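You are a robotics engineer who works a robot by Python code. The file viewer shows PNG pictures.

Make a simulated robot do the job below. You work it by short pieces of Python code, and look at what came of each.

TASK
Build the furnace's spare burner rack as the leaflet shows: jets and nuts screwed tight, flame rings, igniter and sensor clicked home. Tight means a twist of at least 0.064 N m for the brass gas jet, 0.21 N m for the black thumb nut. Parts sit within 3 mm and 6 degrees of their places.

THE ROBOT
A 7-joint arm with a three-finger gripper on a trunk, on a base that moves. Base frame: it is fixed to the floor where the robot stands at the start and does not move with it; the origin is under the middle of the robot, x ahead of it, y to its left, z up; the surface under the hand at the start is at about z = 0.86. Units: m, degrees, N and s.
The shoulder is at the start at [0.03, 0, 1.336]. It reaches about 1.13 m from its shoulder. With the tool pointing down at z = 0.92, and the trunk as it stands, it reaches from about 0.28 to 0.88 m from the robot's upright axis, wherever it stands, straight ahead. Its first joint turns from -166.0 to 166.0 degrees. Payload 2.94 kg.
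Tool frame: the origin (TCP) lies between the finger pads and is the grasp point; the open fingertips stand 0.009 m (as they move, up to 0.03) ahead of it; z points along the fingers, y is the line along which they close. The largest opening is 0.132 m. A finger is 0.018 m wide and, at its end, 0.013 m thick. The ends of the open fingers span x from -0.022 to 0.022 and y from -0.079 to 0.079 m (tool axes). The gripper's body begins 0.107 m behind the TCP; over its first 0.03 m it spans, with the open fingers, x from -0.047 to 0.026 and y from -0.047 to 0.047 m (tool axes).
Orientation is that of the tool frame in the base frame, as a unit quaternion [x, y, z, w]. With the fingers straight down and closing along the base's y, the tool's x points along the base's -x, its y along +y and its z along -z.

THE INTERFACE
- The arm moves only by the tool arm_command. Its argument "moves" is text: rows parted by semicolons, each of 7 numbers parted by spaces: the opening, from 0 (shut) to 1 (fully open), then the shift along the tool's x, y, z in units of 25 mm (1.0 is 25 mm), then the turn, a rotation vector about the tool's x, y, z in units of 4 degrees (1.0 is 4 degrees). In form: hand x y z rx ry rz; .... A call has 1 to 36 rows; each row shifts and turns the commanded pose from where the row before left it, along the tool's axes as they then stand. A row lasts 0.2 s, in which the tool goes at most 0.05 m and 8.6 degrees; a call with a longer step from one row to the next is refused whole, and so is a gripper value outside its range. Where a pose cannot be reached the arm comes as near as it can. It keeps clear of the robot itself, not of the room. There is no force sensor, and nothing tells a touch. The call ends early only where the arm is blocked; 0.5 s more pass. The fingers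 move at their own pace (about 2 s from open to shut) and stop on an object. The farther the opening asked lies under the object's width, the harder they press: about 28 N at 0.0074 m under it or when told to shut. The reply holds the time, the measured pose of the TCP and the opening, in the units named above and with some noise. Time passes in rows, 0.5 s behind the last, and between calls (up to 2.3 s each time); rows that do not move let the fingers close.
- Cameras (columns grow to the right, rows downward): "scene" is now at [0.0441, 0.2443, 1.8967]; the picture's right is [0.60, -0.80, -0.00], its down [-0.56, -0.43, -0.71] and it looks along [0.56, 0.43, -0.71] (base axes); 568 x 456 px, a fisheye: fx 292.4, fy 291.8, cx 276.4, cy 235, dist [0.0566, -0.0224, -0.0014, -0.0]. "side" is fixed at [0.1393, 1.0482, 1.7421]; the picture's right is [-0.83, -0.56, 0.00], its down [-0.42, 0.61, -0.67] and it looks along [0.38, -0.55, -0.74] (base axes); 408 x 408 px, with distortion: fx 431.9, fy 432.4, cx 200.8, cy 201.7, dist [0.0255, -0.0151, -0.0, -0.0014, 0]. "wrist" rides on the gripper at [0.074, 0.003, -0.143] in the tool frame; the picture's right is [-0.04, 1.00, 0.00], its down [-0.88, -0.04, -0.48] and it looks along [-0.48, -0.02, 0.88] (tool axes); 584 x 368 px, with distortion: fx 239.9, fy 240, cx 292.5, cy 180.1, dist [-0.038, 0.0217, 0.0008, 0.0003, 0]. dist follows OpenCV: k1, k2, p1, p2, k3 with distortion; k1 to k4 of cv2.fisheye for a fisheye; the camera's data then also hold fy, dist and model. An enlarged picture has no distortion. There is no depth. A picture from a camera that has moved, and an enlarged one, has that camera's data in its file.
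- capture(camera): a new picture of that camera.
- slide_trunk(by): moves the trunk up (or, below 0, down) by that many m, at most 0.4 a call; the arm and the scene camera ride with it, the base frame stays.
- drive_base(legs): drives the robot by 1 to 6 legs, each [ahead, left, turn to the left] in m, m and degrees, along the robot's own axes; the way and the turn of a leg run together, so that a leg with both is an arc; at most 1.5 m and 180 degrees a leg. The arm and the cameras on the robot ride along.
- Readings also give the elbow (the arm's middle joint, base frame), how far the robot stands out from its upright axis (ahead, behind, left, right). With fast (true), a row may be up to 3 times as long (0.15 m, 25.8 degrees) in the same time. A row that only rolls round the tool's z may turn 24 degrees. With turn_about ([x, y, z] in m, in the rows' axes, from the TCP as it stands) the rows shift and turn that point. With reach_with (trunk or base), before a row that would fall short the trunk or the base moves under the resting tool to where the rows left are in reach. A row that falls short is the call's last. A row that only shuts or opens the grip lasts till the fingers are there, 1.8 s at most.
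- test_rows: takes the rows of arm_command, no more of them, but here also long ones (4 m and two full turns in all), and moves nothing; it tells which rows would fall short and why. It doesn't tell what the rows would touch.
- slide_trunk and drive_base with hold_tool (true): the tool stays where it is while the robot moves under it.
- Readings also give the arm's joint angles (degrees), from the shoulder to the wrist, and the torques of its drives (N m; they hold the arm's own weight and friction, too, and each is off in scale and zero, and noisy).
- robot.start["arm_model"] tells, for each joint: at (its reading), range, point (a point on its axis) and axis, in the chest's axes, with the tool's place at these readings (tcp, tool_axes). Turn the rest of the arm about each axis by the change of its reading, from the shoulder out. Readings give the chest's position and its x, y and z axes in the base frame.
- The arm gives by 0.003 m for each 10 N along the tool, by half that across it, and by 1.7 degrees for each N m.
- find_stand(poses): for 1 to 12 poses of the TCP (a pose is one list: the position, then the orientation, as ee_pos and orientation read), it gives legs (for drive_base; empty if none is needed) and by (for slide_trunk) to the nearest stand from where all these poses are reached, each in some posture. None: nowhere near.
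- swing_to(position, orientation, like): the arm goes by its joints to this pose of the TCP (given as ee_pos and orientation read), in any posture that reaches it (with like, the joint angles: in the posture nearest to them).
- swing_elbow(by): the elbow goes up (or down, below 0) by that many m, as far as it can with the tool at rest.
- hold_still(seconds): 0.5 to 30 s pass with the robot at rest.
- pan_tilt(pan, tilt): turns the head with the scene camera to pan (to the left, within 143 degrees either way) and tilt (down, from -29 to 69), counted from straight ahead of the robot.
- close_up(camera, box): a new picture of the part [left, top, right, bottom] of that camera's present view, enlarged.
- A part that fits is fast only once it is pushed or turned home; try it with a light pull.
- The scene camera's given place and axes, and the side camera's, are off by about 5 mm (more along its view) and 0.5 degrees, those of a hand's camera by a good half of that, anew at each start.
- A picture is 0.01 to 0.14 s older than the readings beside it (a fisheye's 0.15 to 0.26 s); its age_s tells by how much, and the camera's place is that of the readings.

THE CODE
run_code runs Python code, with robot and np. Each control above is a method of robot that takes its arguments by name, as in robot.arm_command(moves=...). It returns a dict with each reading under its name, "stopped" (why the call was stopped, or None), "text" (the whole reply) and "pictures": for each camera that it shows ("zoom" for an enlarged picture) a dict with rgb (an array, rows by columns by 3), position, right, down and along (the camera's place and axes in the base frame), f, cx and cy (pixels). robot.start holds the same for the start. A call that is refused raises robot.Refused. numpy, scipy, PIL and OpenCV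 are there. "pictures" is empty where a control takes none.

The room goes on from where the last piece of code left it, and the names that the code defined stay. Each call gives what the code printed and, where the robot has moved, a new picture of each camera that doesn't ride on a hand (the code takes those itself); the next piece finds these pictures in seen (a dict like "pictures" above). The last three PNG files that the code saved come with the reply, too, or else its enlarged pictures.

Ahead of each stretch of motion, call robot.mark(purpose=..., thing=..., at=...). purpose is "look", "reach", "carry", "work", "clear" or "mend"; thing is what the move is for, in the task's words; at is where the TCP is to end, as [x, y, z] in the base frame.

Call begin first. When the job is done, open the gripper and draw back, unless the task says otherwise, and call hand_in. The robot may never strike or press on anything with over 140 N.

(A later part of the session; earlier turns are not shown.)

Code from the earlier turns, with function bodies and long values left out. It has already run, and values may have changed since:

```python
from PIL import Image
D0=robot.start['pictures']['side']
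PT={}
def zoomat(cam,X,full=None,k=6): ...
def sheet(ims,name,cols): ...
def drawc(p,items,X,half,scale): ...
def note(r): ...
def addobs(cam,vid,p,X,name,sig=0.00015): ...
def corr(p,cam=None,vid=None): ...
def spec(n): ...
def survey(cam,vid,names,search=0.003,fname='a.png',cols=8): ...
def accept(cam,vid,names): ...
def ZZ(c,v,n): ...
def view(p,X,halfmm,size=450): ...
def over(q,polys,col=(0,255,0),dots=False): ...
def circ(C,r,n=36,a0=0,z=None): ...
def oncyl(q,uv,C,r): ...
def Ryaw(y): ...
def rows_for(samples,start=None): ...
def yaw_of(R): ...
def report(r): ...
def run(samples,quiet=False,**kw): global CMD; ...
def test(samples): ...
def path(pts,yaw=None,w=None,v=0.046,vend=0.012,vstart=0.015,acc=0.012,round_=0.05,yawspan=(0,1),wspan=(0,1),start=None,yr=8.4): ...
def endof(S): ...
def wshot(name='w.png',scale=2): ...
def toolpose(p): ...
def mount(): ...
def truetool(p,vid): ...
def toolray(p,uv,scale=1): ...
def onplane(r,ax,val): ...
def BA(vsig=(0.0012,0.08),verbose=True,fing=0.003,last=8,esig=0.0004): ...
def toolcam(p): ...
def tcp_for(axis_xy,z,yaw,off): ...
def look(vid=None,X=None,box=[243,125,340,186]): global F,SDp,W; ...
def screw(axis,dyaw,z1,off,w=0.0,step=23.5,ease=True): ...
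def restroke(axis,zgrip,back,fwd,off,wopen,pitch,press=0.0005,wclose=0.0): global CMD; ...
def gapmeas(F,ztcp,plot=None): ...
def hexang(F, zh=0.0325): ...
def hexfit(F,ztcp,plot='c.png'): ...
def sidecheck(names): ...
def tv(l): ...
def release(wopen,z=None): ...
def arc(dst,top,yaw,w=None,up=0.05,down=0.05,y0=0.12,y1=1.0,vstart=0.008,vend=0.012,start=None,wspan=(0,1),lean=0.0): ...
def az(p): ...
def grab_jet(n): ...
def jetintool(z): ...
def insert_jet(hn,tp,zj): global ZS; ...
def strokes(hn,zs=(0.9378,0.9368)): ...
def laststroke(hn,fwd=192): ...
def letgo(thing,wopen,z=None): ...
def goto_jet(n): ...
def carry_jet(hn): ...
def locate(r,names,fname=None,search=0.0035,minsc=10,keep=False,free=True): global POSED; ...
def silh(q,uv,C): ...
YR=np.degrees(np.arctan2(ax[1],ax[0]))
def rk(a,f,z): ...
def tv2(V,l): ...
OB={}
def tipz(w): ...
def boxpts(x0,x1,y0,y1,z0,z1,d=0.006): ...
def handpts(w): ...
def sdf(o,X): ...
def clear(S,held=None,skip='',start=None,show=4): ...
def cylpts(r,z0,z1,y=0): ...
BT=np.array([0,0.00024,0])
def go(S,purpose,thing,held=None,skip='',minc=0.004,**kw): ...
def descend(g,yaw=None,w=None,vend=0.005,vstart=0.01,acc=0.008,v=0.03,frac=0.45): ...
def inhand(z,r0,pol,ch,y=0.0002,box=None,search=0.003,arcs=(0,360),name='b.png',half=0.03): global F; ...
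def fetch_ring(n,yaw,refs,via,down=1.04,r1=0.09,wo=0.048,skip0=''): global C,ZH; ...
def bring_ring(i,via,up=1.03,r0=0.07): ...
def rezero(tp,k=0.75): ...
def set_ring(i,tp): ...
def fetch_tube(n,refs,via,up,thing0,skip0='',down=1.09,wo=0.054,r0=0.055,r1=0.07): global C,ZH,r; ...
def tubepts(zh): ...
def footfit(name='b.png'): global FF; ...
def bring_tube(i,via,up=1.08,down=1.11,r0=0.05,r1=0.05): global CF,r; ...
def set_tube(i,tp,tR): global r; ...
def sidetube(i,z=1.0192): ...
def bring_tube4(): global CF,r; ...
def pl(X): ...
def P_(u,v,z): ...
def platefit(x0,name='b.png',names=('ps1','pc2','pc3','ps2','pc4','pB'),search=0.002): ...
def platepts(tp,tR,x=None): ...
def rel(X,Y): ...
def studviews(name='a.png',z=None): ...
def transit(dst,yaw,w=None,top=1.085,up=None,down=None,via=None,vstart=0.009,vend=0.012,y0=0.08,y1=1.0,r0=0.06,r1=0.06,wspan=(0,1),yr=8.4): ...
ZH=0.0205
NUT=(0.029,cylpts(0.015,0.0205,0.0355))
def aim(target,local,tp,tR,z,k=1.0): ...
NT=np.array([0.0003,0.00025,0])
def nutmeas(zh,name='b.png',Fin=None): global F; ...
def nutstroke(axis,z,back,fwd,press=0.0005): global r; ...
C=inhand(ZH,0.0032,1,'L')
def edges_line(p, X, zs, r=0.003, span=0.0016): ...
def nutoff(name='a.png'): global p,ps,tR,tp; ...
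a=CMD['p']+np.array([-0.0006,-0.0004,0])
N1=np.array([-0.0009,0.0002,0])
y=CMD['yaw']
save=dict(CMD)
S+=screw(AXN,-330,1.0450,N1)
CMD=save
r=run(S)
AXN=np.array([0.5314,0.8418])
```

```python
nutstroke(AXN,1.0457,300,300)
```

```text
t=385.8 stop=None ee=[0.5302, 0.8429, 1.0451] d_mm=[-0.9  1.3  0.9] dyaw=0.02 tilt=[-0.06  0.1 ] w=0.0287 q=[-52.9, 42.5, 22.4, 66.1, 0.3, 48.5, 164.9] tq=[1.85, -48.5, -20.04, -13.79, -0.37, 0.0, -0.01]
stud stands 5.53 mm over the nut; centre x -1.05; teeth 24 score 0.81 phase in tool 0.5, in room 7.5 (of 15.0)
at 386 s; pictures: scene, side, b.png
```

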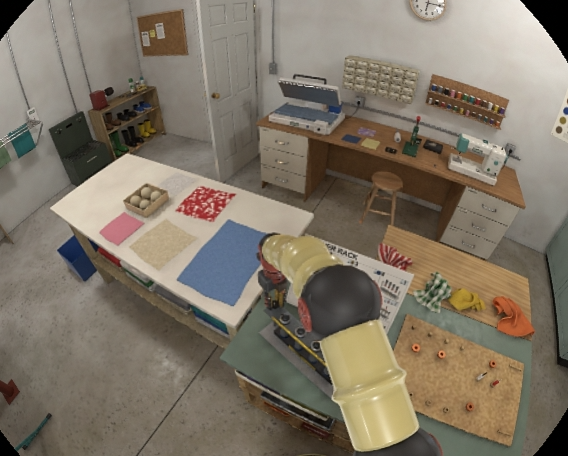

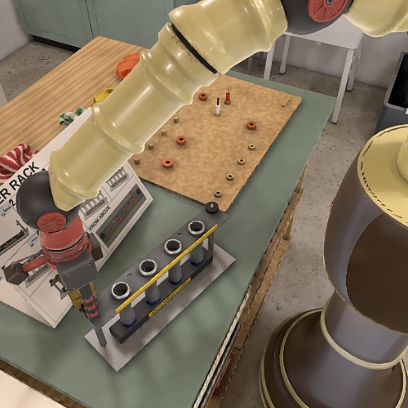

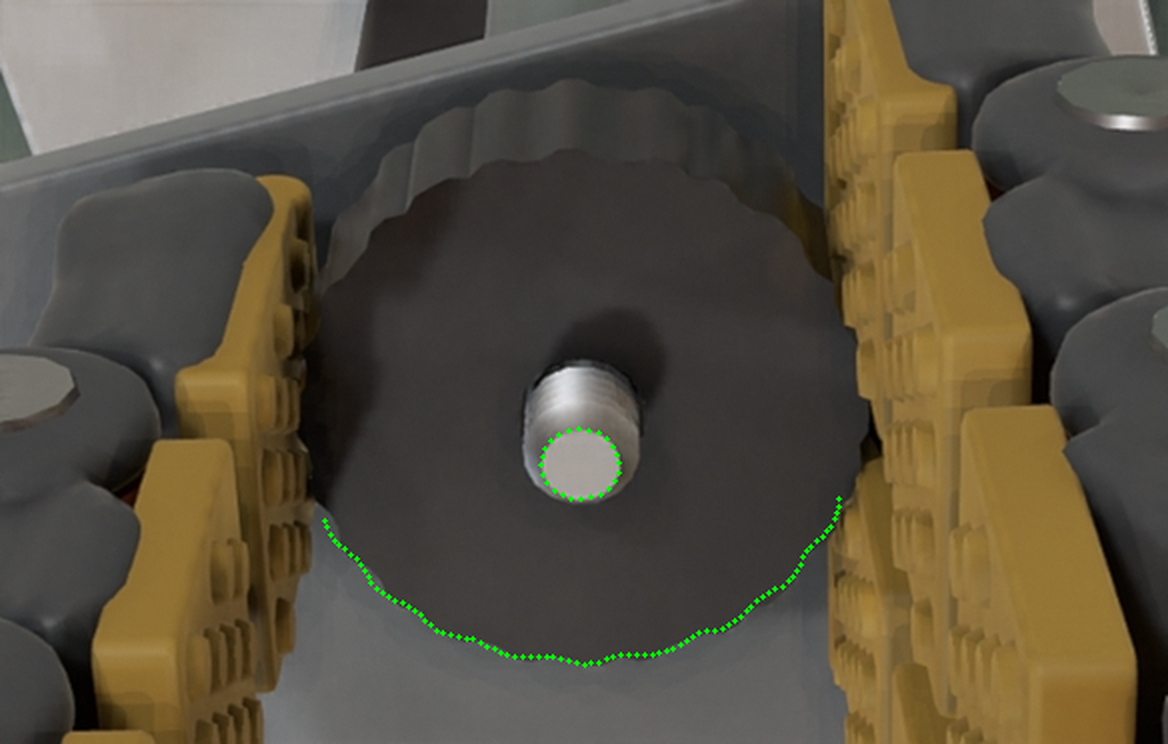

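```python
nutstroke(AXN,1.0449,300,300)
```

```text
t=393.9 stop=None ee=[0.5301, 0.8432, 1.042] d_mm=[-1.   1.6 -1.4] dyaw=0.12 tilt=[-0.16  0.03] w=0.0287 q=[-52.9, 42.8, 22.1, 66.2, 0.3, 48.5, 164.8] tq=[2.2, -50.46, -20.02, -13.85, -0.58, -0.28, -0.06]
stud stands 6.38 mm over the nut; centre x -1.20; teeth 24 score 0.79 phase in tool 0.5, in room 7.5 (of 15.0)
at 394 s; pictures: scene, side, b.png
```

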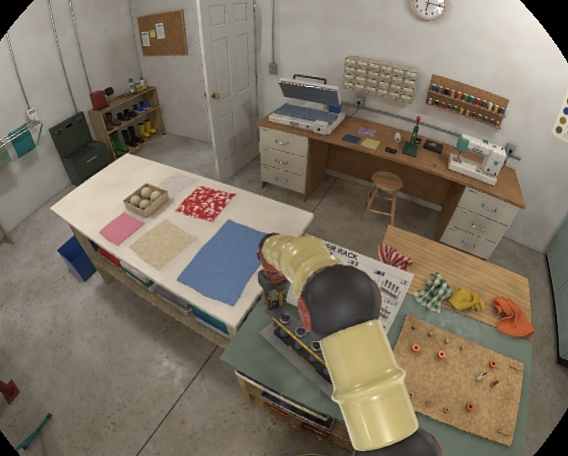

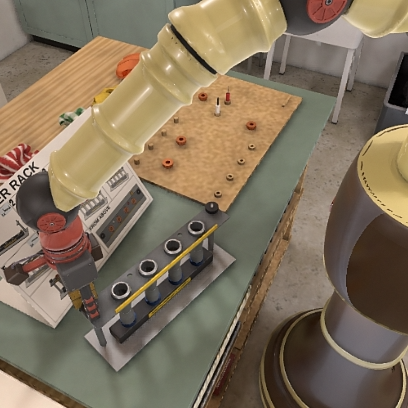

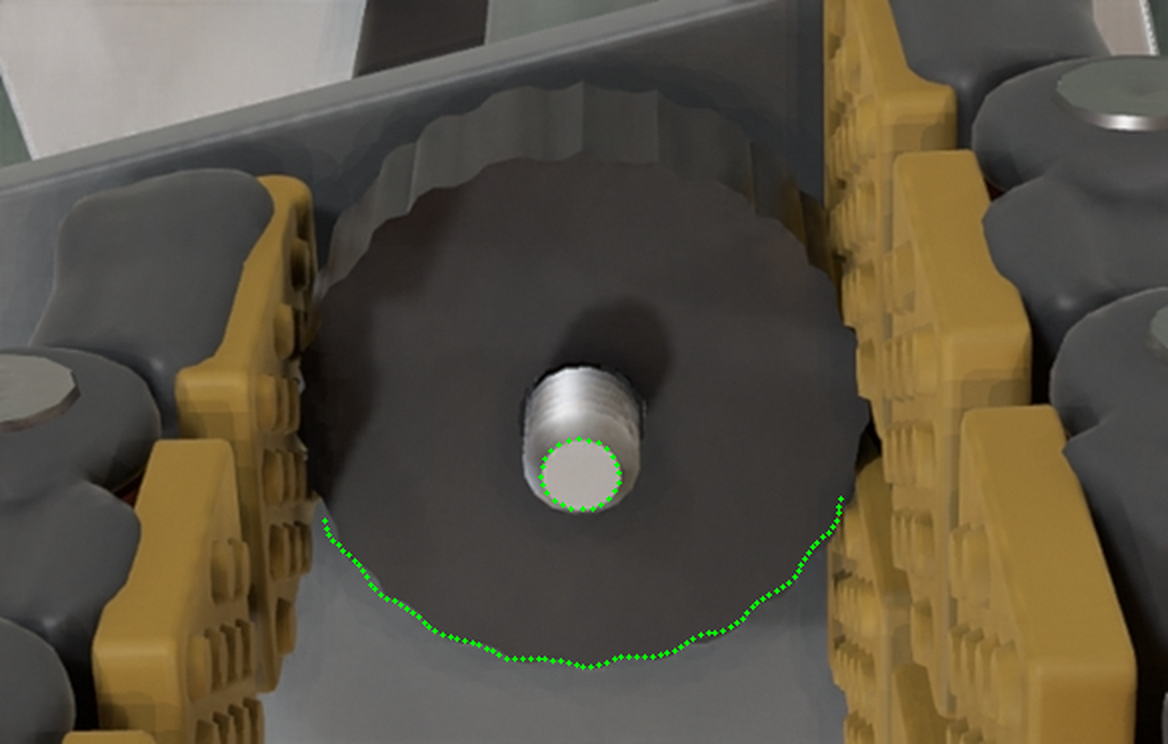

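```python
nutstroke(AXN,1.0442,320,205,press=0.0003)
```

```text
t=401.6 stop=None ee=[0.5312, 0.8422, 1.0435] d_mm=[-0.5  0.6  0.3] dyaw=0.02 tilt=[-0.23 -0.12] w=0.0287 q=[-52.8, 43.3, 21.6, 66.1, 0.3, 48.9, 49.9] tq=[2.19, -47.24, -20.52, -14.7, -0.39, -0.88, 0.05]
stud stands 0.60 mm over the nut; centre x -1.00; teeth 24 score 0.52 phase in tool 13.5, in room 4.5 (of 15.0)
at 402 s; pictures: scene, side, b.png
```

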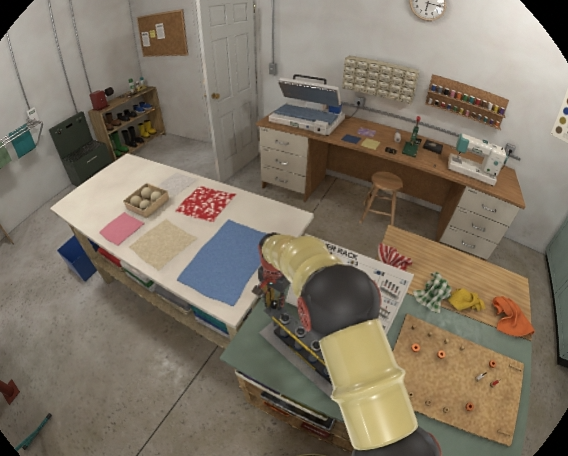

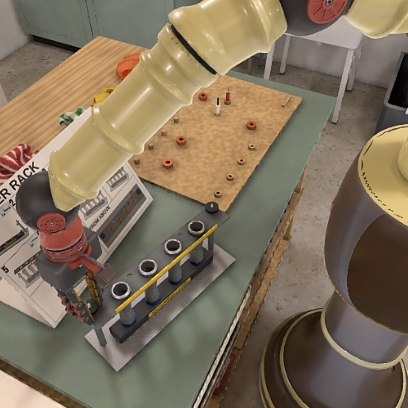

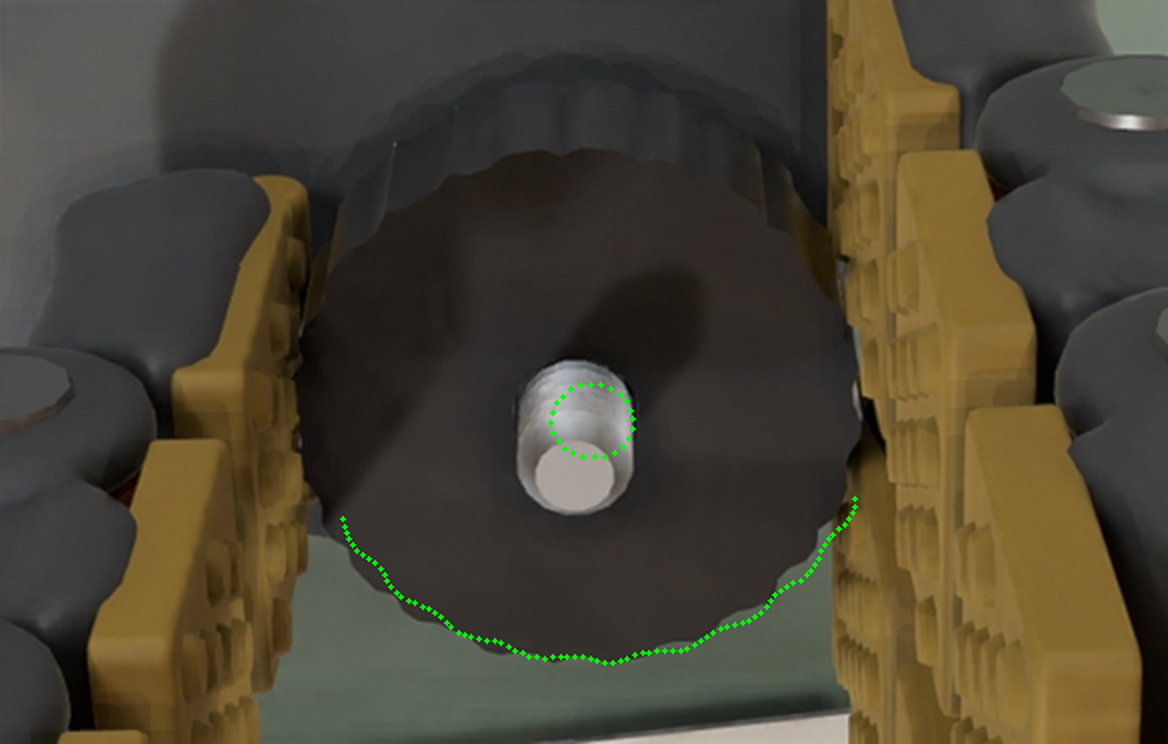

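```python
robot.mark(purpose='work',thing='black thumb nut',at=CMD['p'].tolist())
tot=1435
for k in range(15):
    S=screw(AXN,-7,CMD['p'][2]-0.00002,NT,ease=False); r=run(S,quiet=True); tot+=7
    tq=r['joint_torques'][6] if 'joint_torques' in r else None
    if tq is None: print(r.keys()); report(r); break
    print(tot,tq,end=' | ')
    if abs(tq)>=0.3: break
report(r)
```

```text
dict_keys(['stopped', 'text', 'time', 'ee_pos', 'orientation', 'width', 'joint angles', 'joint torques', 'elbow', "joints allow a turn about the tool's z of", 'trunk travel left (down, up)', 'robot x, y, heading', 'stands out', 'chest position', 'chest axes', 'head pan, tilt', 'pictures', 'cmd'])
t=402.2 stop=None ee=[0.531, 0.8423, 1.0435] d_mm=[-0.7  0.8  0.3] dyaw=0.14 tilt=[0. 0.] w=0.0287 q=[-52.9, 43.1, 21.7, 66.3, 0.0, 48.6, 56.9] tq=[2.35, -50.41, -20.92, -15.14, -0.37, -0.9, 0.03]
t=402.2 stop=None ee=[0.531, 0.8423, 1.0435] d_mm=[-0.7  0.8  0.3] dyaw=0.14 tilt=[0. 0.] w=0.0287 q=[-52.9, 43.1, 21.7, 66.3, 0.0, 48.6, 56.9] tq=[2.35, -50.41, -20.92, -15.14, -0.37, -0.9, 0.03]
at 402 s; pictures: scene, side
```

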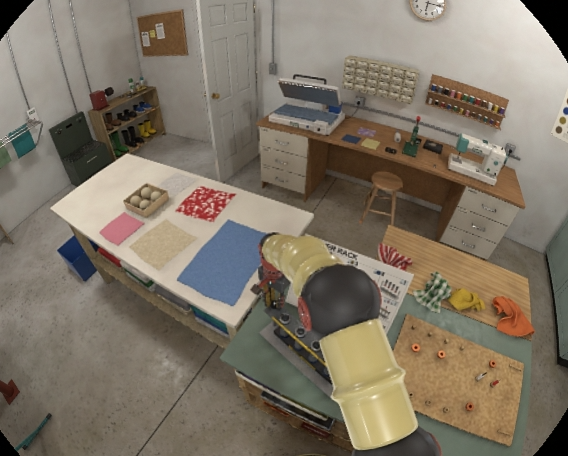

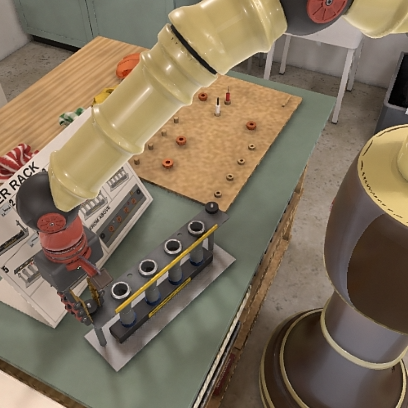

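```python
for k in range(14):
    S=screw(AXN,-8,CMD['p'][2]-0.00002,NT,ease=False); r=run(S,quiet=True); tot+=8
    tq=r['joint torques'][6]
    print(tot,tq,end=' | ')
    if abs(tq)>=0.25: break
report(r)
nutmeas(ZH)
```

```text
1450 0.21 | 1458 0.24 | 1466 0.52 | t=403.7 stop=None ee=[0.5312, 0.8426, 1.0434] d_mm=[-0.3  1.2  0.3] dyaw=0.61 tilt=[-0.42 -0.25] w=0.0287 q=[-52.9, 43.3, 21.6, 66.0, 0.2, 49.1, 80.3] tq=[1.87, -49.62, -20.13, -14.84, -0.27, -0.6, 0.52]
stud stands 7.03 mm over the nut; centre x -0.95; teeth 24 score 0.81 phase in tool 5.0, in room 12.0 (of 15.0)
at 404 s; pictures: scene, side, b.png
```

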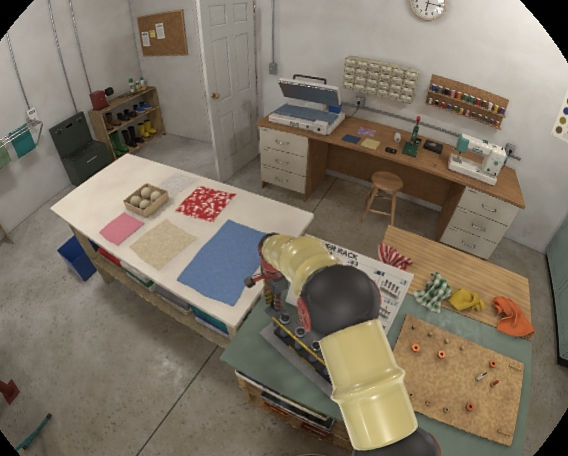

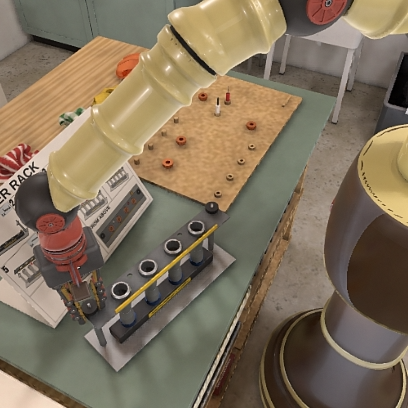

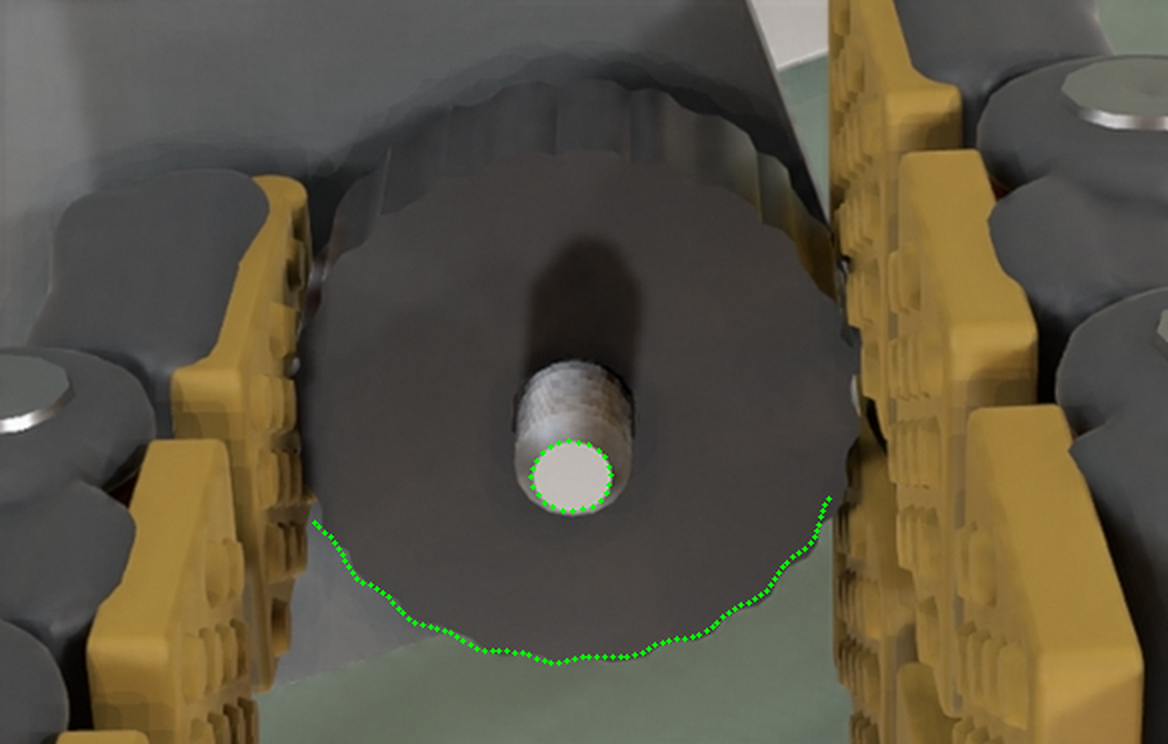

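```python
S=screw(AXN,-3,CMD['p'][2],NT,ease=False); r=run(S)
nutmeas(ZH)
print([robot.capture(camera='side').get('joint torques',[None]*7)[6] for _ in range(4)])
```

```text
t=404.2 stop=None ee=[0.5312, 0.8426, 1.0434] d_mm=[-0.3  1.2  0.3] dyaw=1.02 tilt=[-0.25 -0.05] w=0.0287 q=[-52.9, 43.2, 21.7, 66.1, 0.3, 48.9, 82.9] tq=[2.6, -49.69, -20.02, -14.65, -0.17, -0.77, 0.49]
stud stands 7.01 mm over the nut; centre x -0.95; teeth 24 score 0.84 phase in tool 4.5, in room 9.5 (of 15.0)
[None, None, None, None]
at 404 s; pictures: scene, side, b.png
```

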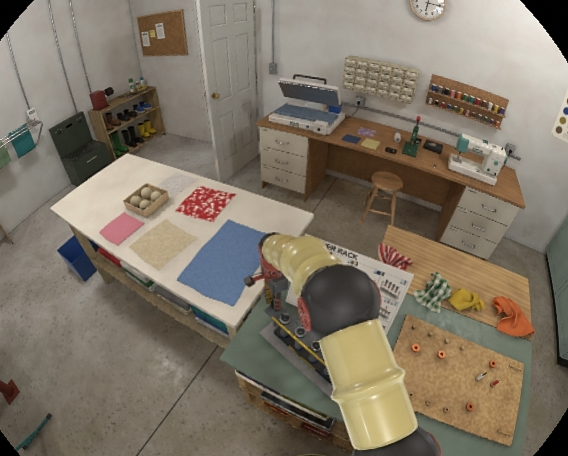

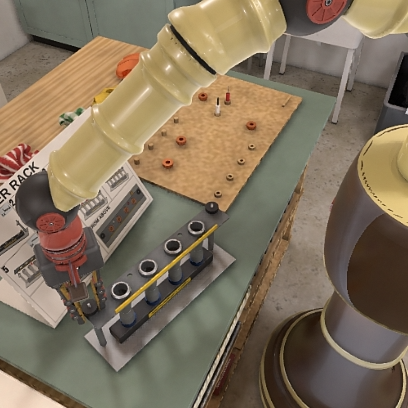

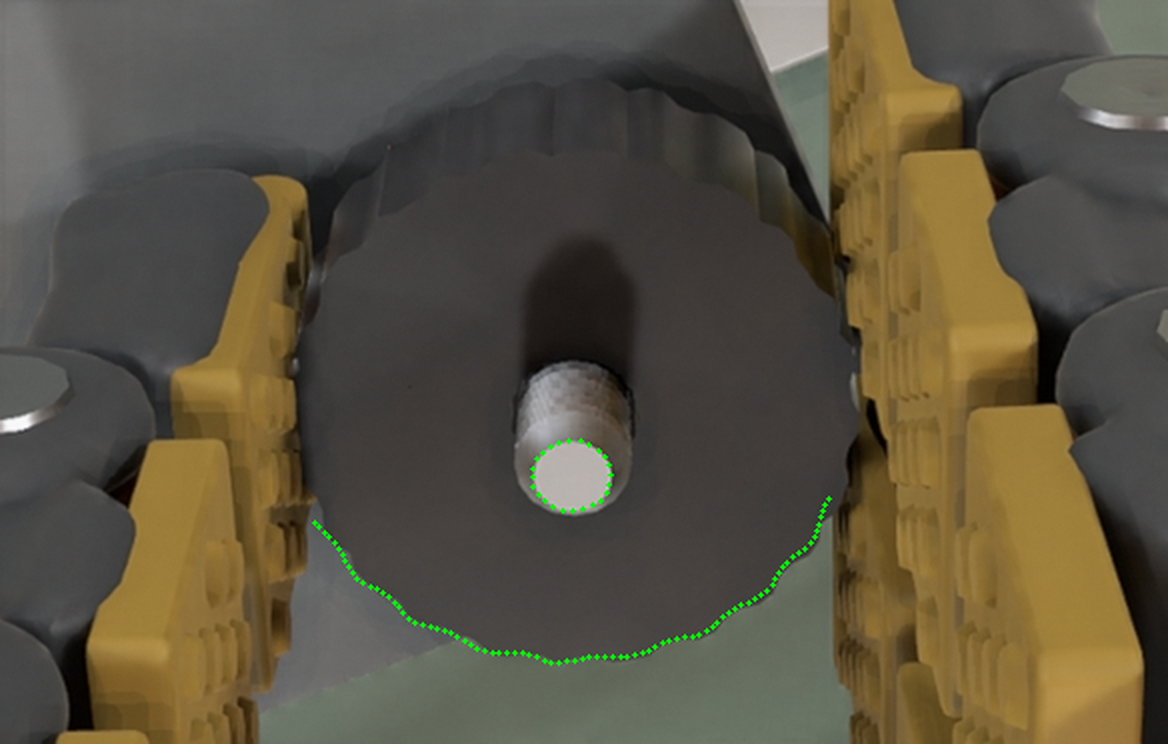

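```python
r=letgo('black thumb nut',0.037); report(r); nutmeas(ZH)
tp,tR=locate(r,'T1 T2 T3 T4 g1',fname='a.png')
OB['N1']=('c',*PT['s1'][:2],.015,1.023)
yw=YR
hv=tcp_for(PT['o1'],0.945,yw,BT)
S=transit(hv,yw,w=0.046,up=1.12,down=1.04,via=[[0.575,0.60,1.125]],r0=0.045,r1=0.06,y0=0.10,y1=0.97,wspan=(0.3,1),vend=0.008)
print(len(S),CMD); clear(S,skip='N1',show=6)
for s in S[:5]: print(np.round(s[0],4),round(s[1],1),s[2])
```

```text
t=405.1 stop=None ee=[0.5312, 0.8407, 1.0426] d_mm=[-0.3 -0.7 -0.5] dyaw=0.30 tilt=[-0.47  0.01] w=0.0369 q=[-52.8, 43.2, 21.7, 66.1, 0.3, 48.9, 83.5] tq=[-1.14, -49.71, -19.69, -13.59, -0.14, -0.27, 0.09]
stud stands 6.75 mm over the nut; centre x 0.20; teeth 24 score 0.85 phase in tool 2.0, in room 12.0 (of 15.0)
locate ['T1', 'T2', 'T3', 'T4'] tcp [0.5324 0.8422 1.0424] -cmd [ 0.9   0.77 -0.71] dyaw 0.43 tilt [-0.51 -0.04] res [0.1  0.1  0.15 0.19]
18 {'p': array([0.5315, 0.8414, 1.0431]), 'yaw': np.float64(-31.038464859537214), 'w': 0.037}
clearance mm: [('plate', np.float64(10.7), 0), ('T1', np.float64(12.0), 0), ('s1', np.float64(15.1), 0), ('s1post', np.float64(18.6), 0), ('lip', np.float64(18.7), 0), ('o1', np.float64(30.5), 17)]
[0.5315 0.8414 1.058 ] -31.0 0.037
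[0.5316 0.8408 1.0848] -29.6 0.037
[0.5352 0.8209 1.1158] -22.4 0.037
[0.5432 0.7766 1.1213] -15.3 0.037
[0.5513 0.7315 1.1223] -8.1 0.037
at 405 s; pictures: scene, side, b.png, a.png
```

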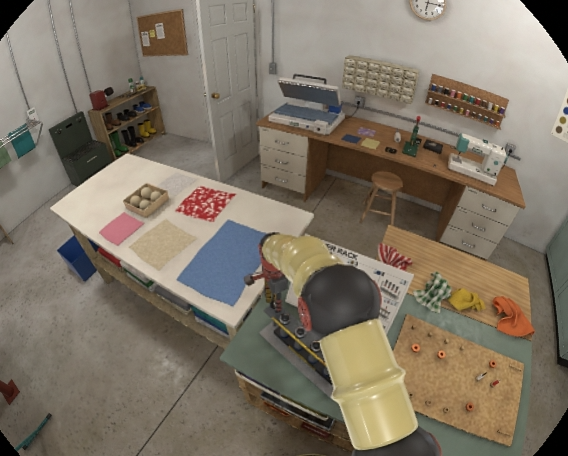

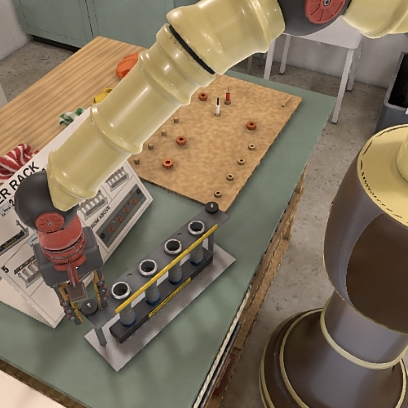

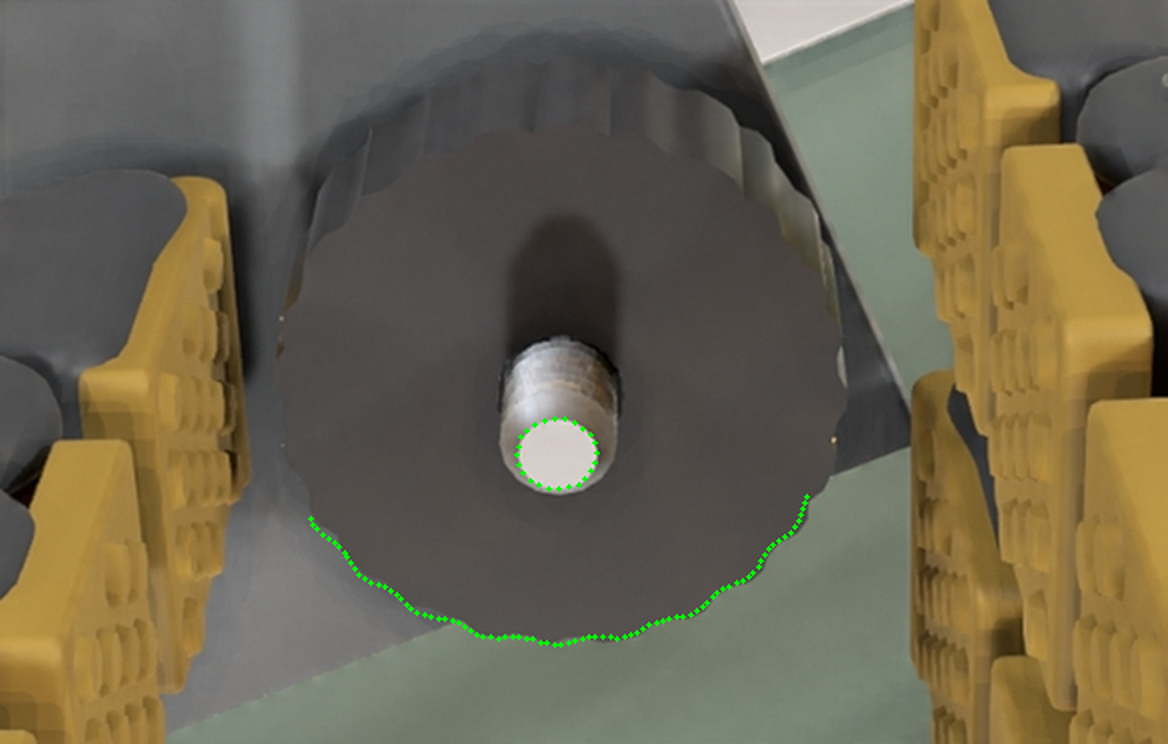

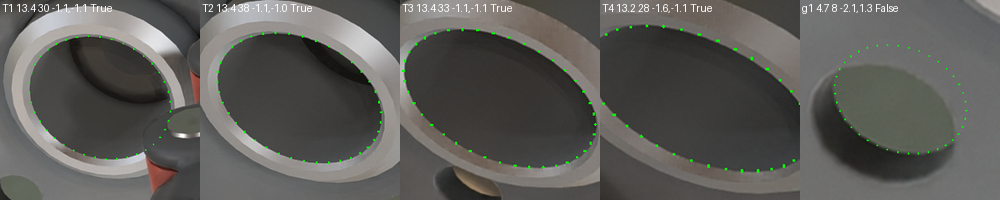

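```python
r=go(S,'reach','orange flame ring',skip='N1')
tp,tR=locate(r,'o1 o2 o3 o4',fname='a.png')
wshot('w.png')
print('ring in tool', (tR.T@(PT['o1']-tp)*1000).round(2))
```

```text
clearance mm: [('plate', np.float64(10.7), 0), ('T1', np.float64(12.0), 0), ('s1', np.float64(15.1), 0), ('s1post', np.float64(18.6), 0)]
t=409.6 stop=None ee=[0.7494, 0.336, 0.9455] d_mm=[3.5 1.3 0.5] dyaw=0.05 tilt=[-0.16  0.01] w=0.0459 q=[-5.8, 41.9, 30.1, 73.0, 0.1, 34.8, -75.2] tq=[-2.02, -45.92, -18.62, -11.15, -0.08, -0.1, 0.07]
locate ['o1', 'o2'] tcp [0.7475 0.3354 0.9446] -cmd [ 1.61  0.68 -0.44] dyaw -0.08 tilt [-0.11 -0.08] res [0.04 0.04]
ring in tool [ 0.82  1.63 59.44]
at 410 s; pictures: scene, side, a.png, w.png
```

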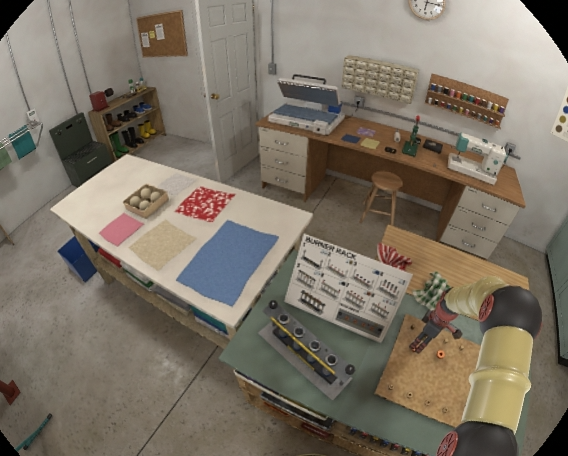

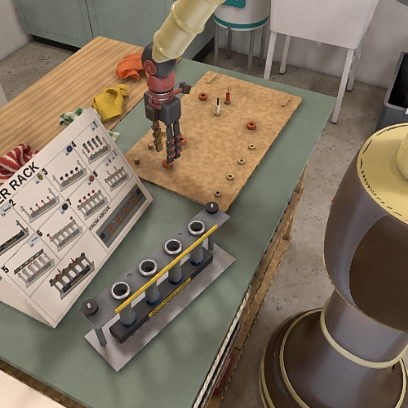

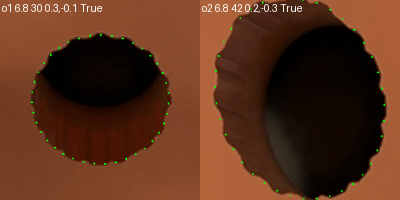

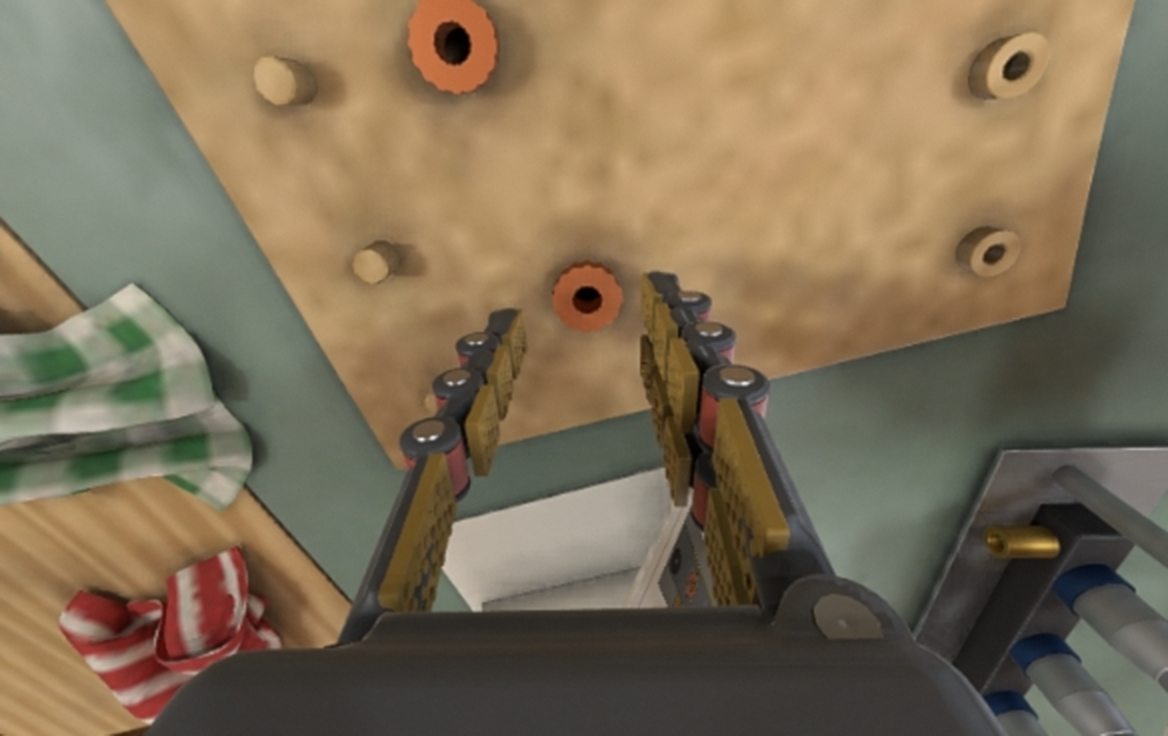

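```python
ZO=0.022; ZG=0.9070
def grab_ring(n):
    global r,C
    g=aim(PT[n],np.array([0.0,0.0002,ZO]),tp,tR,PT[n][2],k=0.75); g[2]=ZG
    y=CMD['yaw']; S=descend(g); S+=[(g,y,CMD['w']),(g,y,0.0)]
    r=go(S,'reach','orange flame ring',skip=n); OB.pop(n)
    C=inhand(ZO,0.00675,1,'r'); return C
C=grab_ring('o1')
```

```text
clearance mm: [('peg2', np.float64(44.8), 3), ('peg1', np.float64(46.1), 2), ('o2', np.float64(73.4), 3), ('leaflet', np.float64(92.8), 2)]
t=411.6 stop=None ee=[0.7462, 0.3361, 0.9073] d_mm=[1.5 1.8 0.3] dyaw=0.21 tilt=[-0.26 -0.22] w=0.0311 q=[-5.9, 45.6, 30.7, 71.0, -0.1, 32.7, -75.2] tq=[-0.73, -46.7, -18.02, -11.1, -0.16, -0.16, -0.01]
in hand [ 0.59 -0.22 22.  ] r 6.83 score 31
at 412 s; pictures: scene, side, b.png
```

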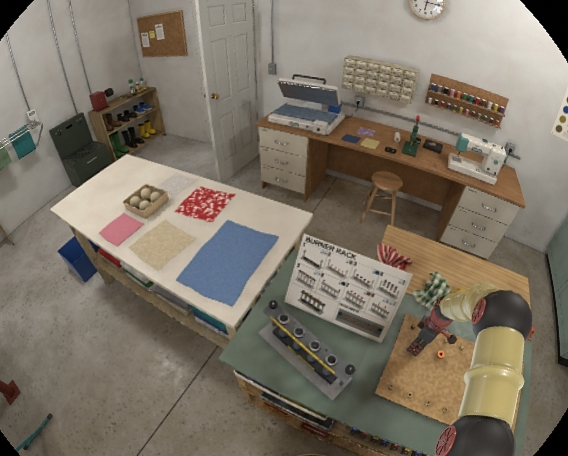

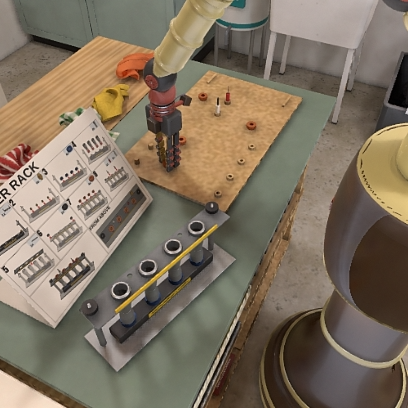

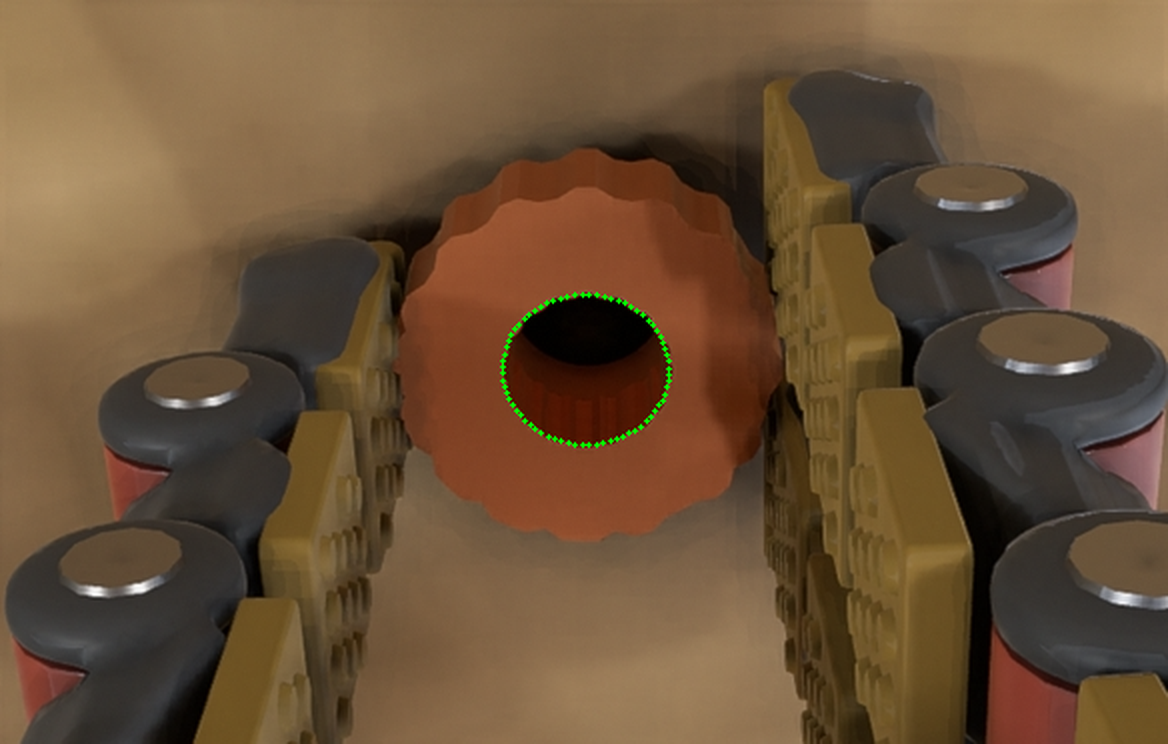

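```python
RING=(0.031,np.vstack([cylpts(0.0165,0.022,0.031),cylpts(0.0125,0.031,0.038)]))
def carry_ring(i,via,name='a.png'):
    global r,tp,tR,C
    hv=tcp_for(PT[f'T{i}'],1.069,YR,C)
    S=transit(hv,YR,up=1.04,down=1.11,via=via,r0=0.07,r1=0.035,vend=0.006)
    r=go(S,'carry','orange flame ring',held=RING,minc=0.006)
    tp,tR=locate(r,' '.join(n for n in ['T1','T2','T3','T4'] if n not in DONE)+''.join(' o'+str(4+int(n[1])) for n in DONE),fname=name)
    C=inhand(ZO,0.00675,1,'r')
    print('spigot end - tube top',((tp+tR@np.r_[C[:2],0.038]-PT[f'T{i}'])*1e3).round(2))
DONE=[]
hv=tcp_for(PT['T1'],1.069,YR,C)
S=transit(hv,YR,up=1.04,down=1.11,via=[[0.585,0.52,1.115]],r0=0.07,r1=0.035,vend=0.006)
clear(S,held=RING,show=8)
carry_ring(1,[[0.585,0.52,1.115]]); wshot('w.png')
```

```text
clearance mm: [('T1', np.float64(11.0), 17), ('lip', np.float64(19.4), 17), ('plate', np.float64(24.0), 17), ('N1', np.float64(35.6), 17), ('T2', np.float64(37.4), 17), ('s1', np.float64(45.0), 17), ('s1post', np.float64(52.0), 17), ('peg1', np.float64(52.2), 0)]
clearance mm: [('T1', np.float64(11.0), 17), ('lip', np.float64(19.4), 17), ('plate', np.float64(24.0), 17), ('N1', np.float64(35.6), 17)]
t=415.8 stop=None ee=[0.5095, 0.784, 1.0692] d_mm=[0.1 1.3 0.2] dyaw=0.21 tilt=[-0.26 -0.22] w=0.0311 q=[-51.3, 32.1, 26.9, 76.1, 0.2, 44.9, -30.1] tq=[-1.37, -43.77, -19.3, -13.61, -0.13, -0.08, 0.0]
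locate ['T1', 'T2'] tcp [0.5093 0.7838 1.0686] -cmd [-0.02  1.16 -0.41] dyaw 0.21 tilt [-0.38 -0.21] res [0.02 0.03]
in hand [ 0.58 -0.22 22.  ] r 6.83 score 41
spigot end - tube top [-0.27  1.03 11.4 ]
at 416 s; pictures: scene, side, a.png, b.png, w.png
```

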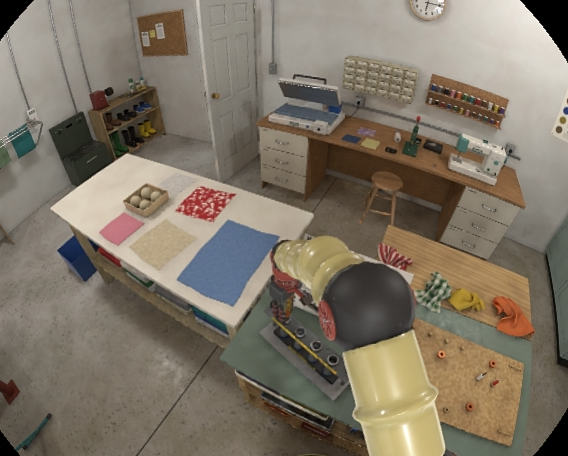

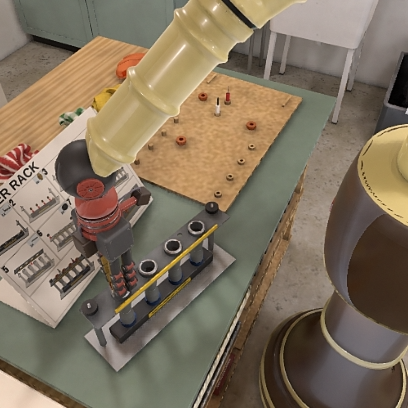

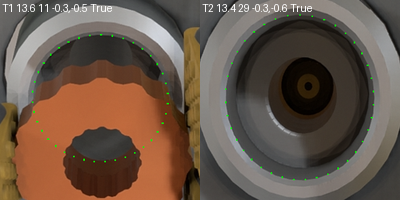

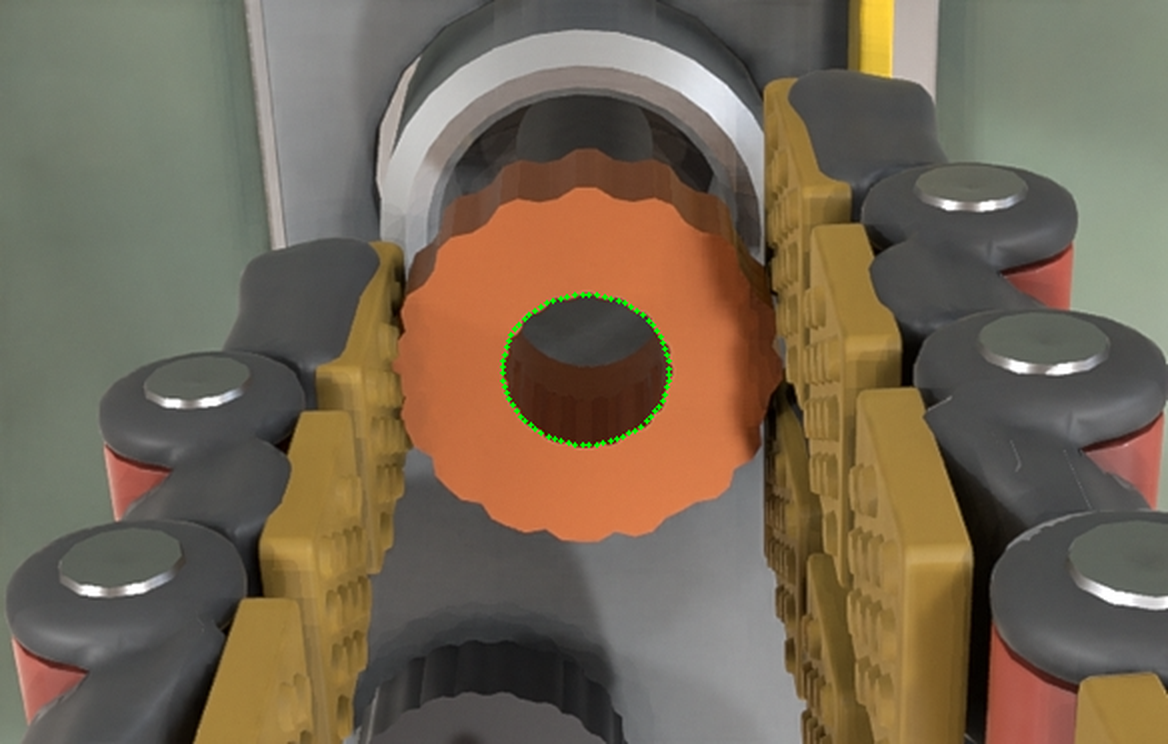

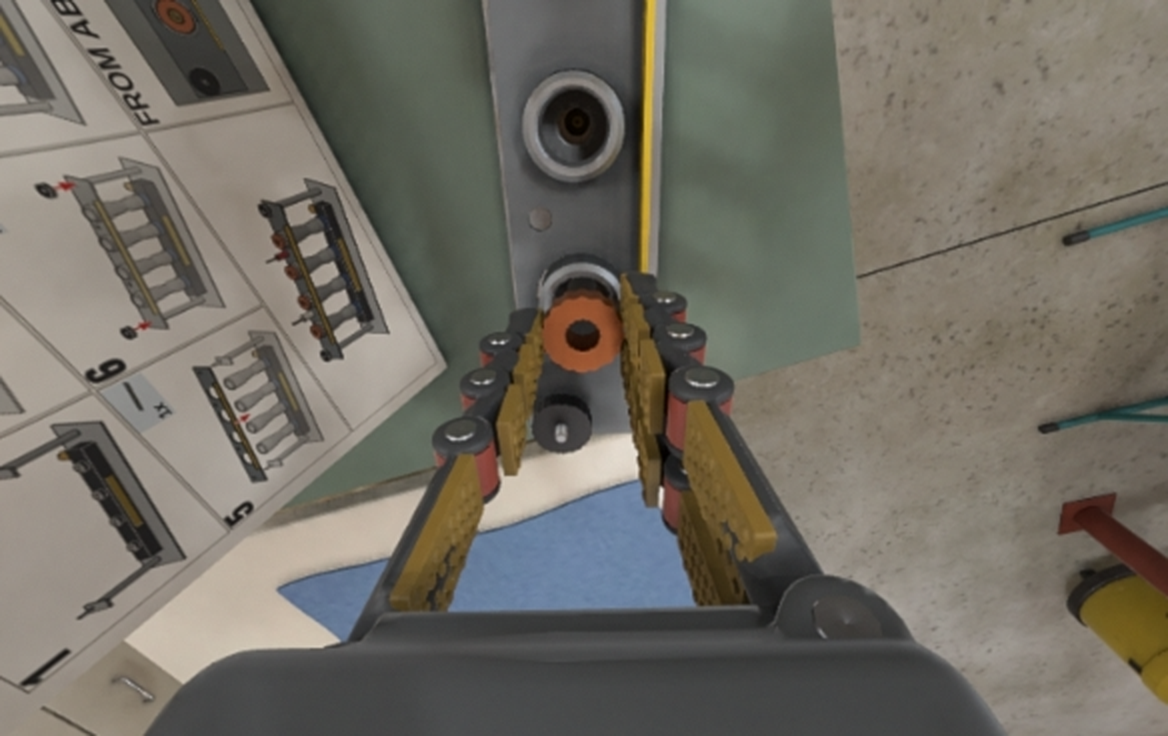

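```python
full=POSED(wshot(None)); pg=POSED(zoomat('wrist',PT['g1'],full)); G1A=pg
qg=view(pg,PT['g1'],10,500); im=over(qg,[circ(PT['g1'],0.005)],dots=True)
def ringstate(i,name='b.png'):
    global tp,tR,C
    tp,tR=locate(r,' '.join(n for n in ['T1','T2','T3','T4'] if n not in DONE+[f'T{i}'])+''.join(' o'+str(4+int(n[1])) for n in DONE),free=False)
    C=inhand(ZO,0.00675,1,'r',name=name)
g=aim(PT['T1'],np.r_[C[:2],0.036],tp,tR,1.0192,k=0.8); y=CMD['yaw']
S=[(np.r_[g[:2],z],y,0.) for z in (1.0645,1.0595,1.0555,1.0525,1.050,1.048)]
r=go(S,'work','orange flame ring',held=RING,skip='T1 plate lip',minc=0.003)
ringstate(1)
ps=corr(zoomat('side',PT['T1'],corr(D0,'side')))
sheet([im,Image.fromarray(view(ps,PT['T1'],35,500)['rgb'])],'a.png',2)
```

```text
clearance mm: [('T2', np.float64(31.6), 4), ('N1', np.float64(33.0), 3), ('s1post', np.float64(42.7), 5), ('s1', np.float64(45.0), 1)]
t=417.2 stop=None ee=[0.5102, 0.783, 1.0524] d_mm=[0.6 1.2 4.4] dyaw=0.30 tilt=[-0.16  0.01] w=0.0311 q=[-51.4, 33.5, 27.4, 75.5, 0.0, 43.5, -29.9] tq=[-0.75, -38.06, -16.54, -11.01, -0.04, -0.59, -0.03]
locate ['T2'] tcp [0.5097 0.7836 1.0518] -cmd [0.17 1.77 3.75] dyaw 0.33 tilt [-0.1  -0.25] res [0.02]
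in hand [ 0.56 -0.22 22.  ] r 6.82 score 39
at 417 s; pictures: scene, side, b.png, a.png
```

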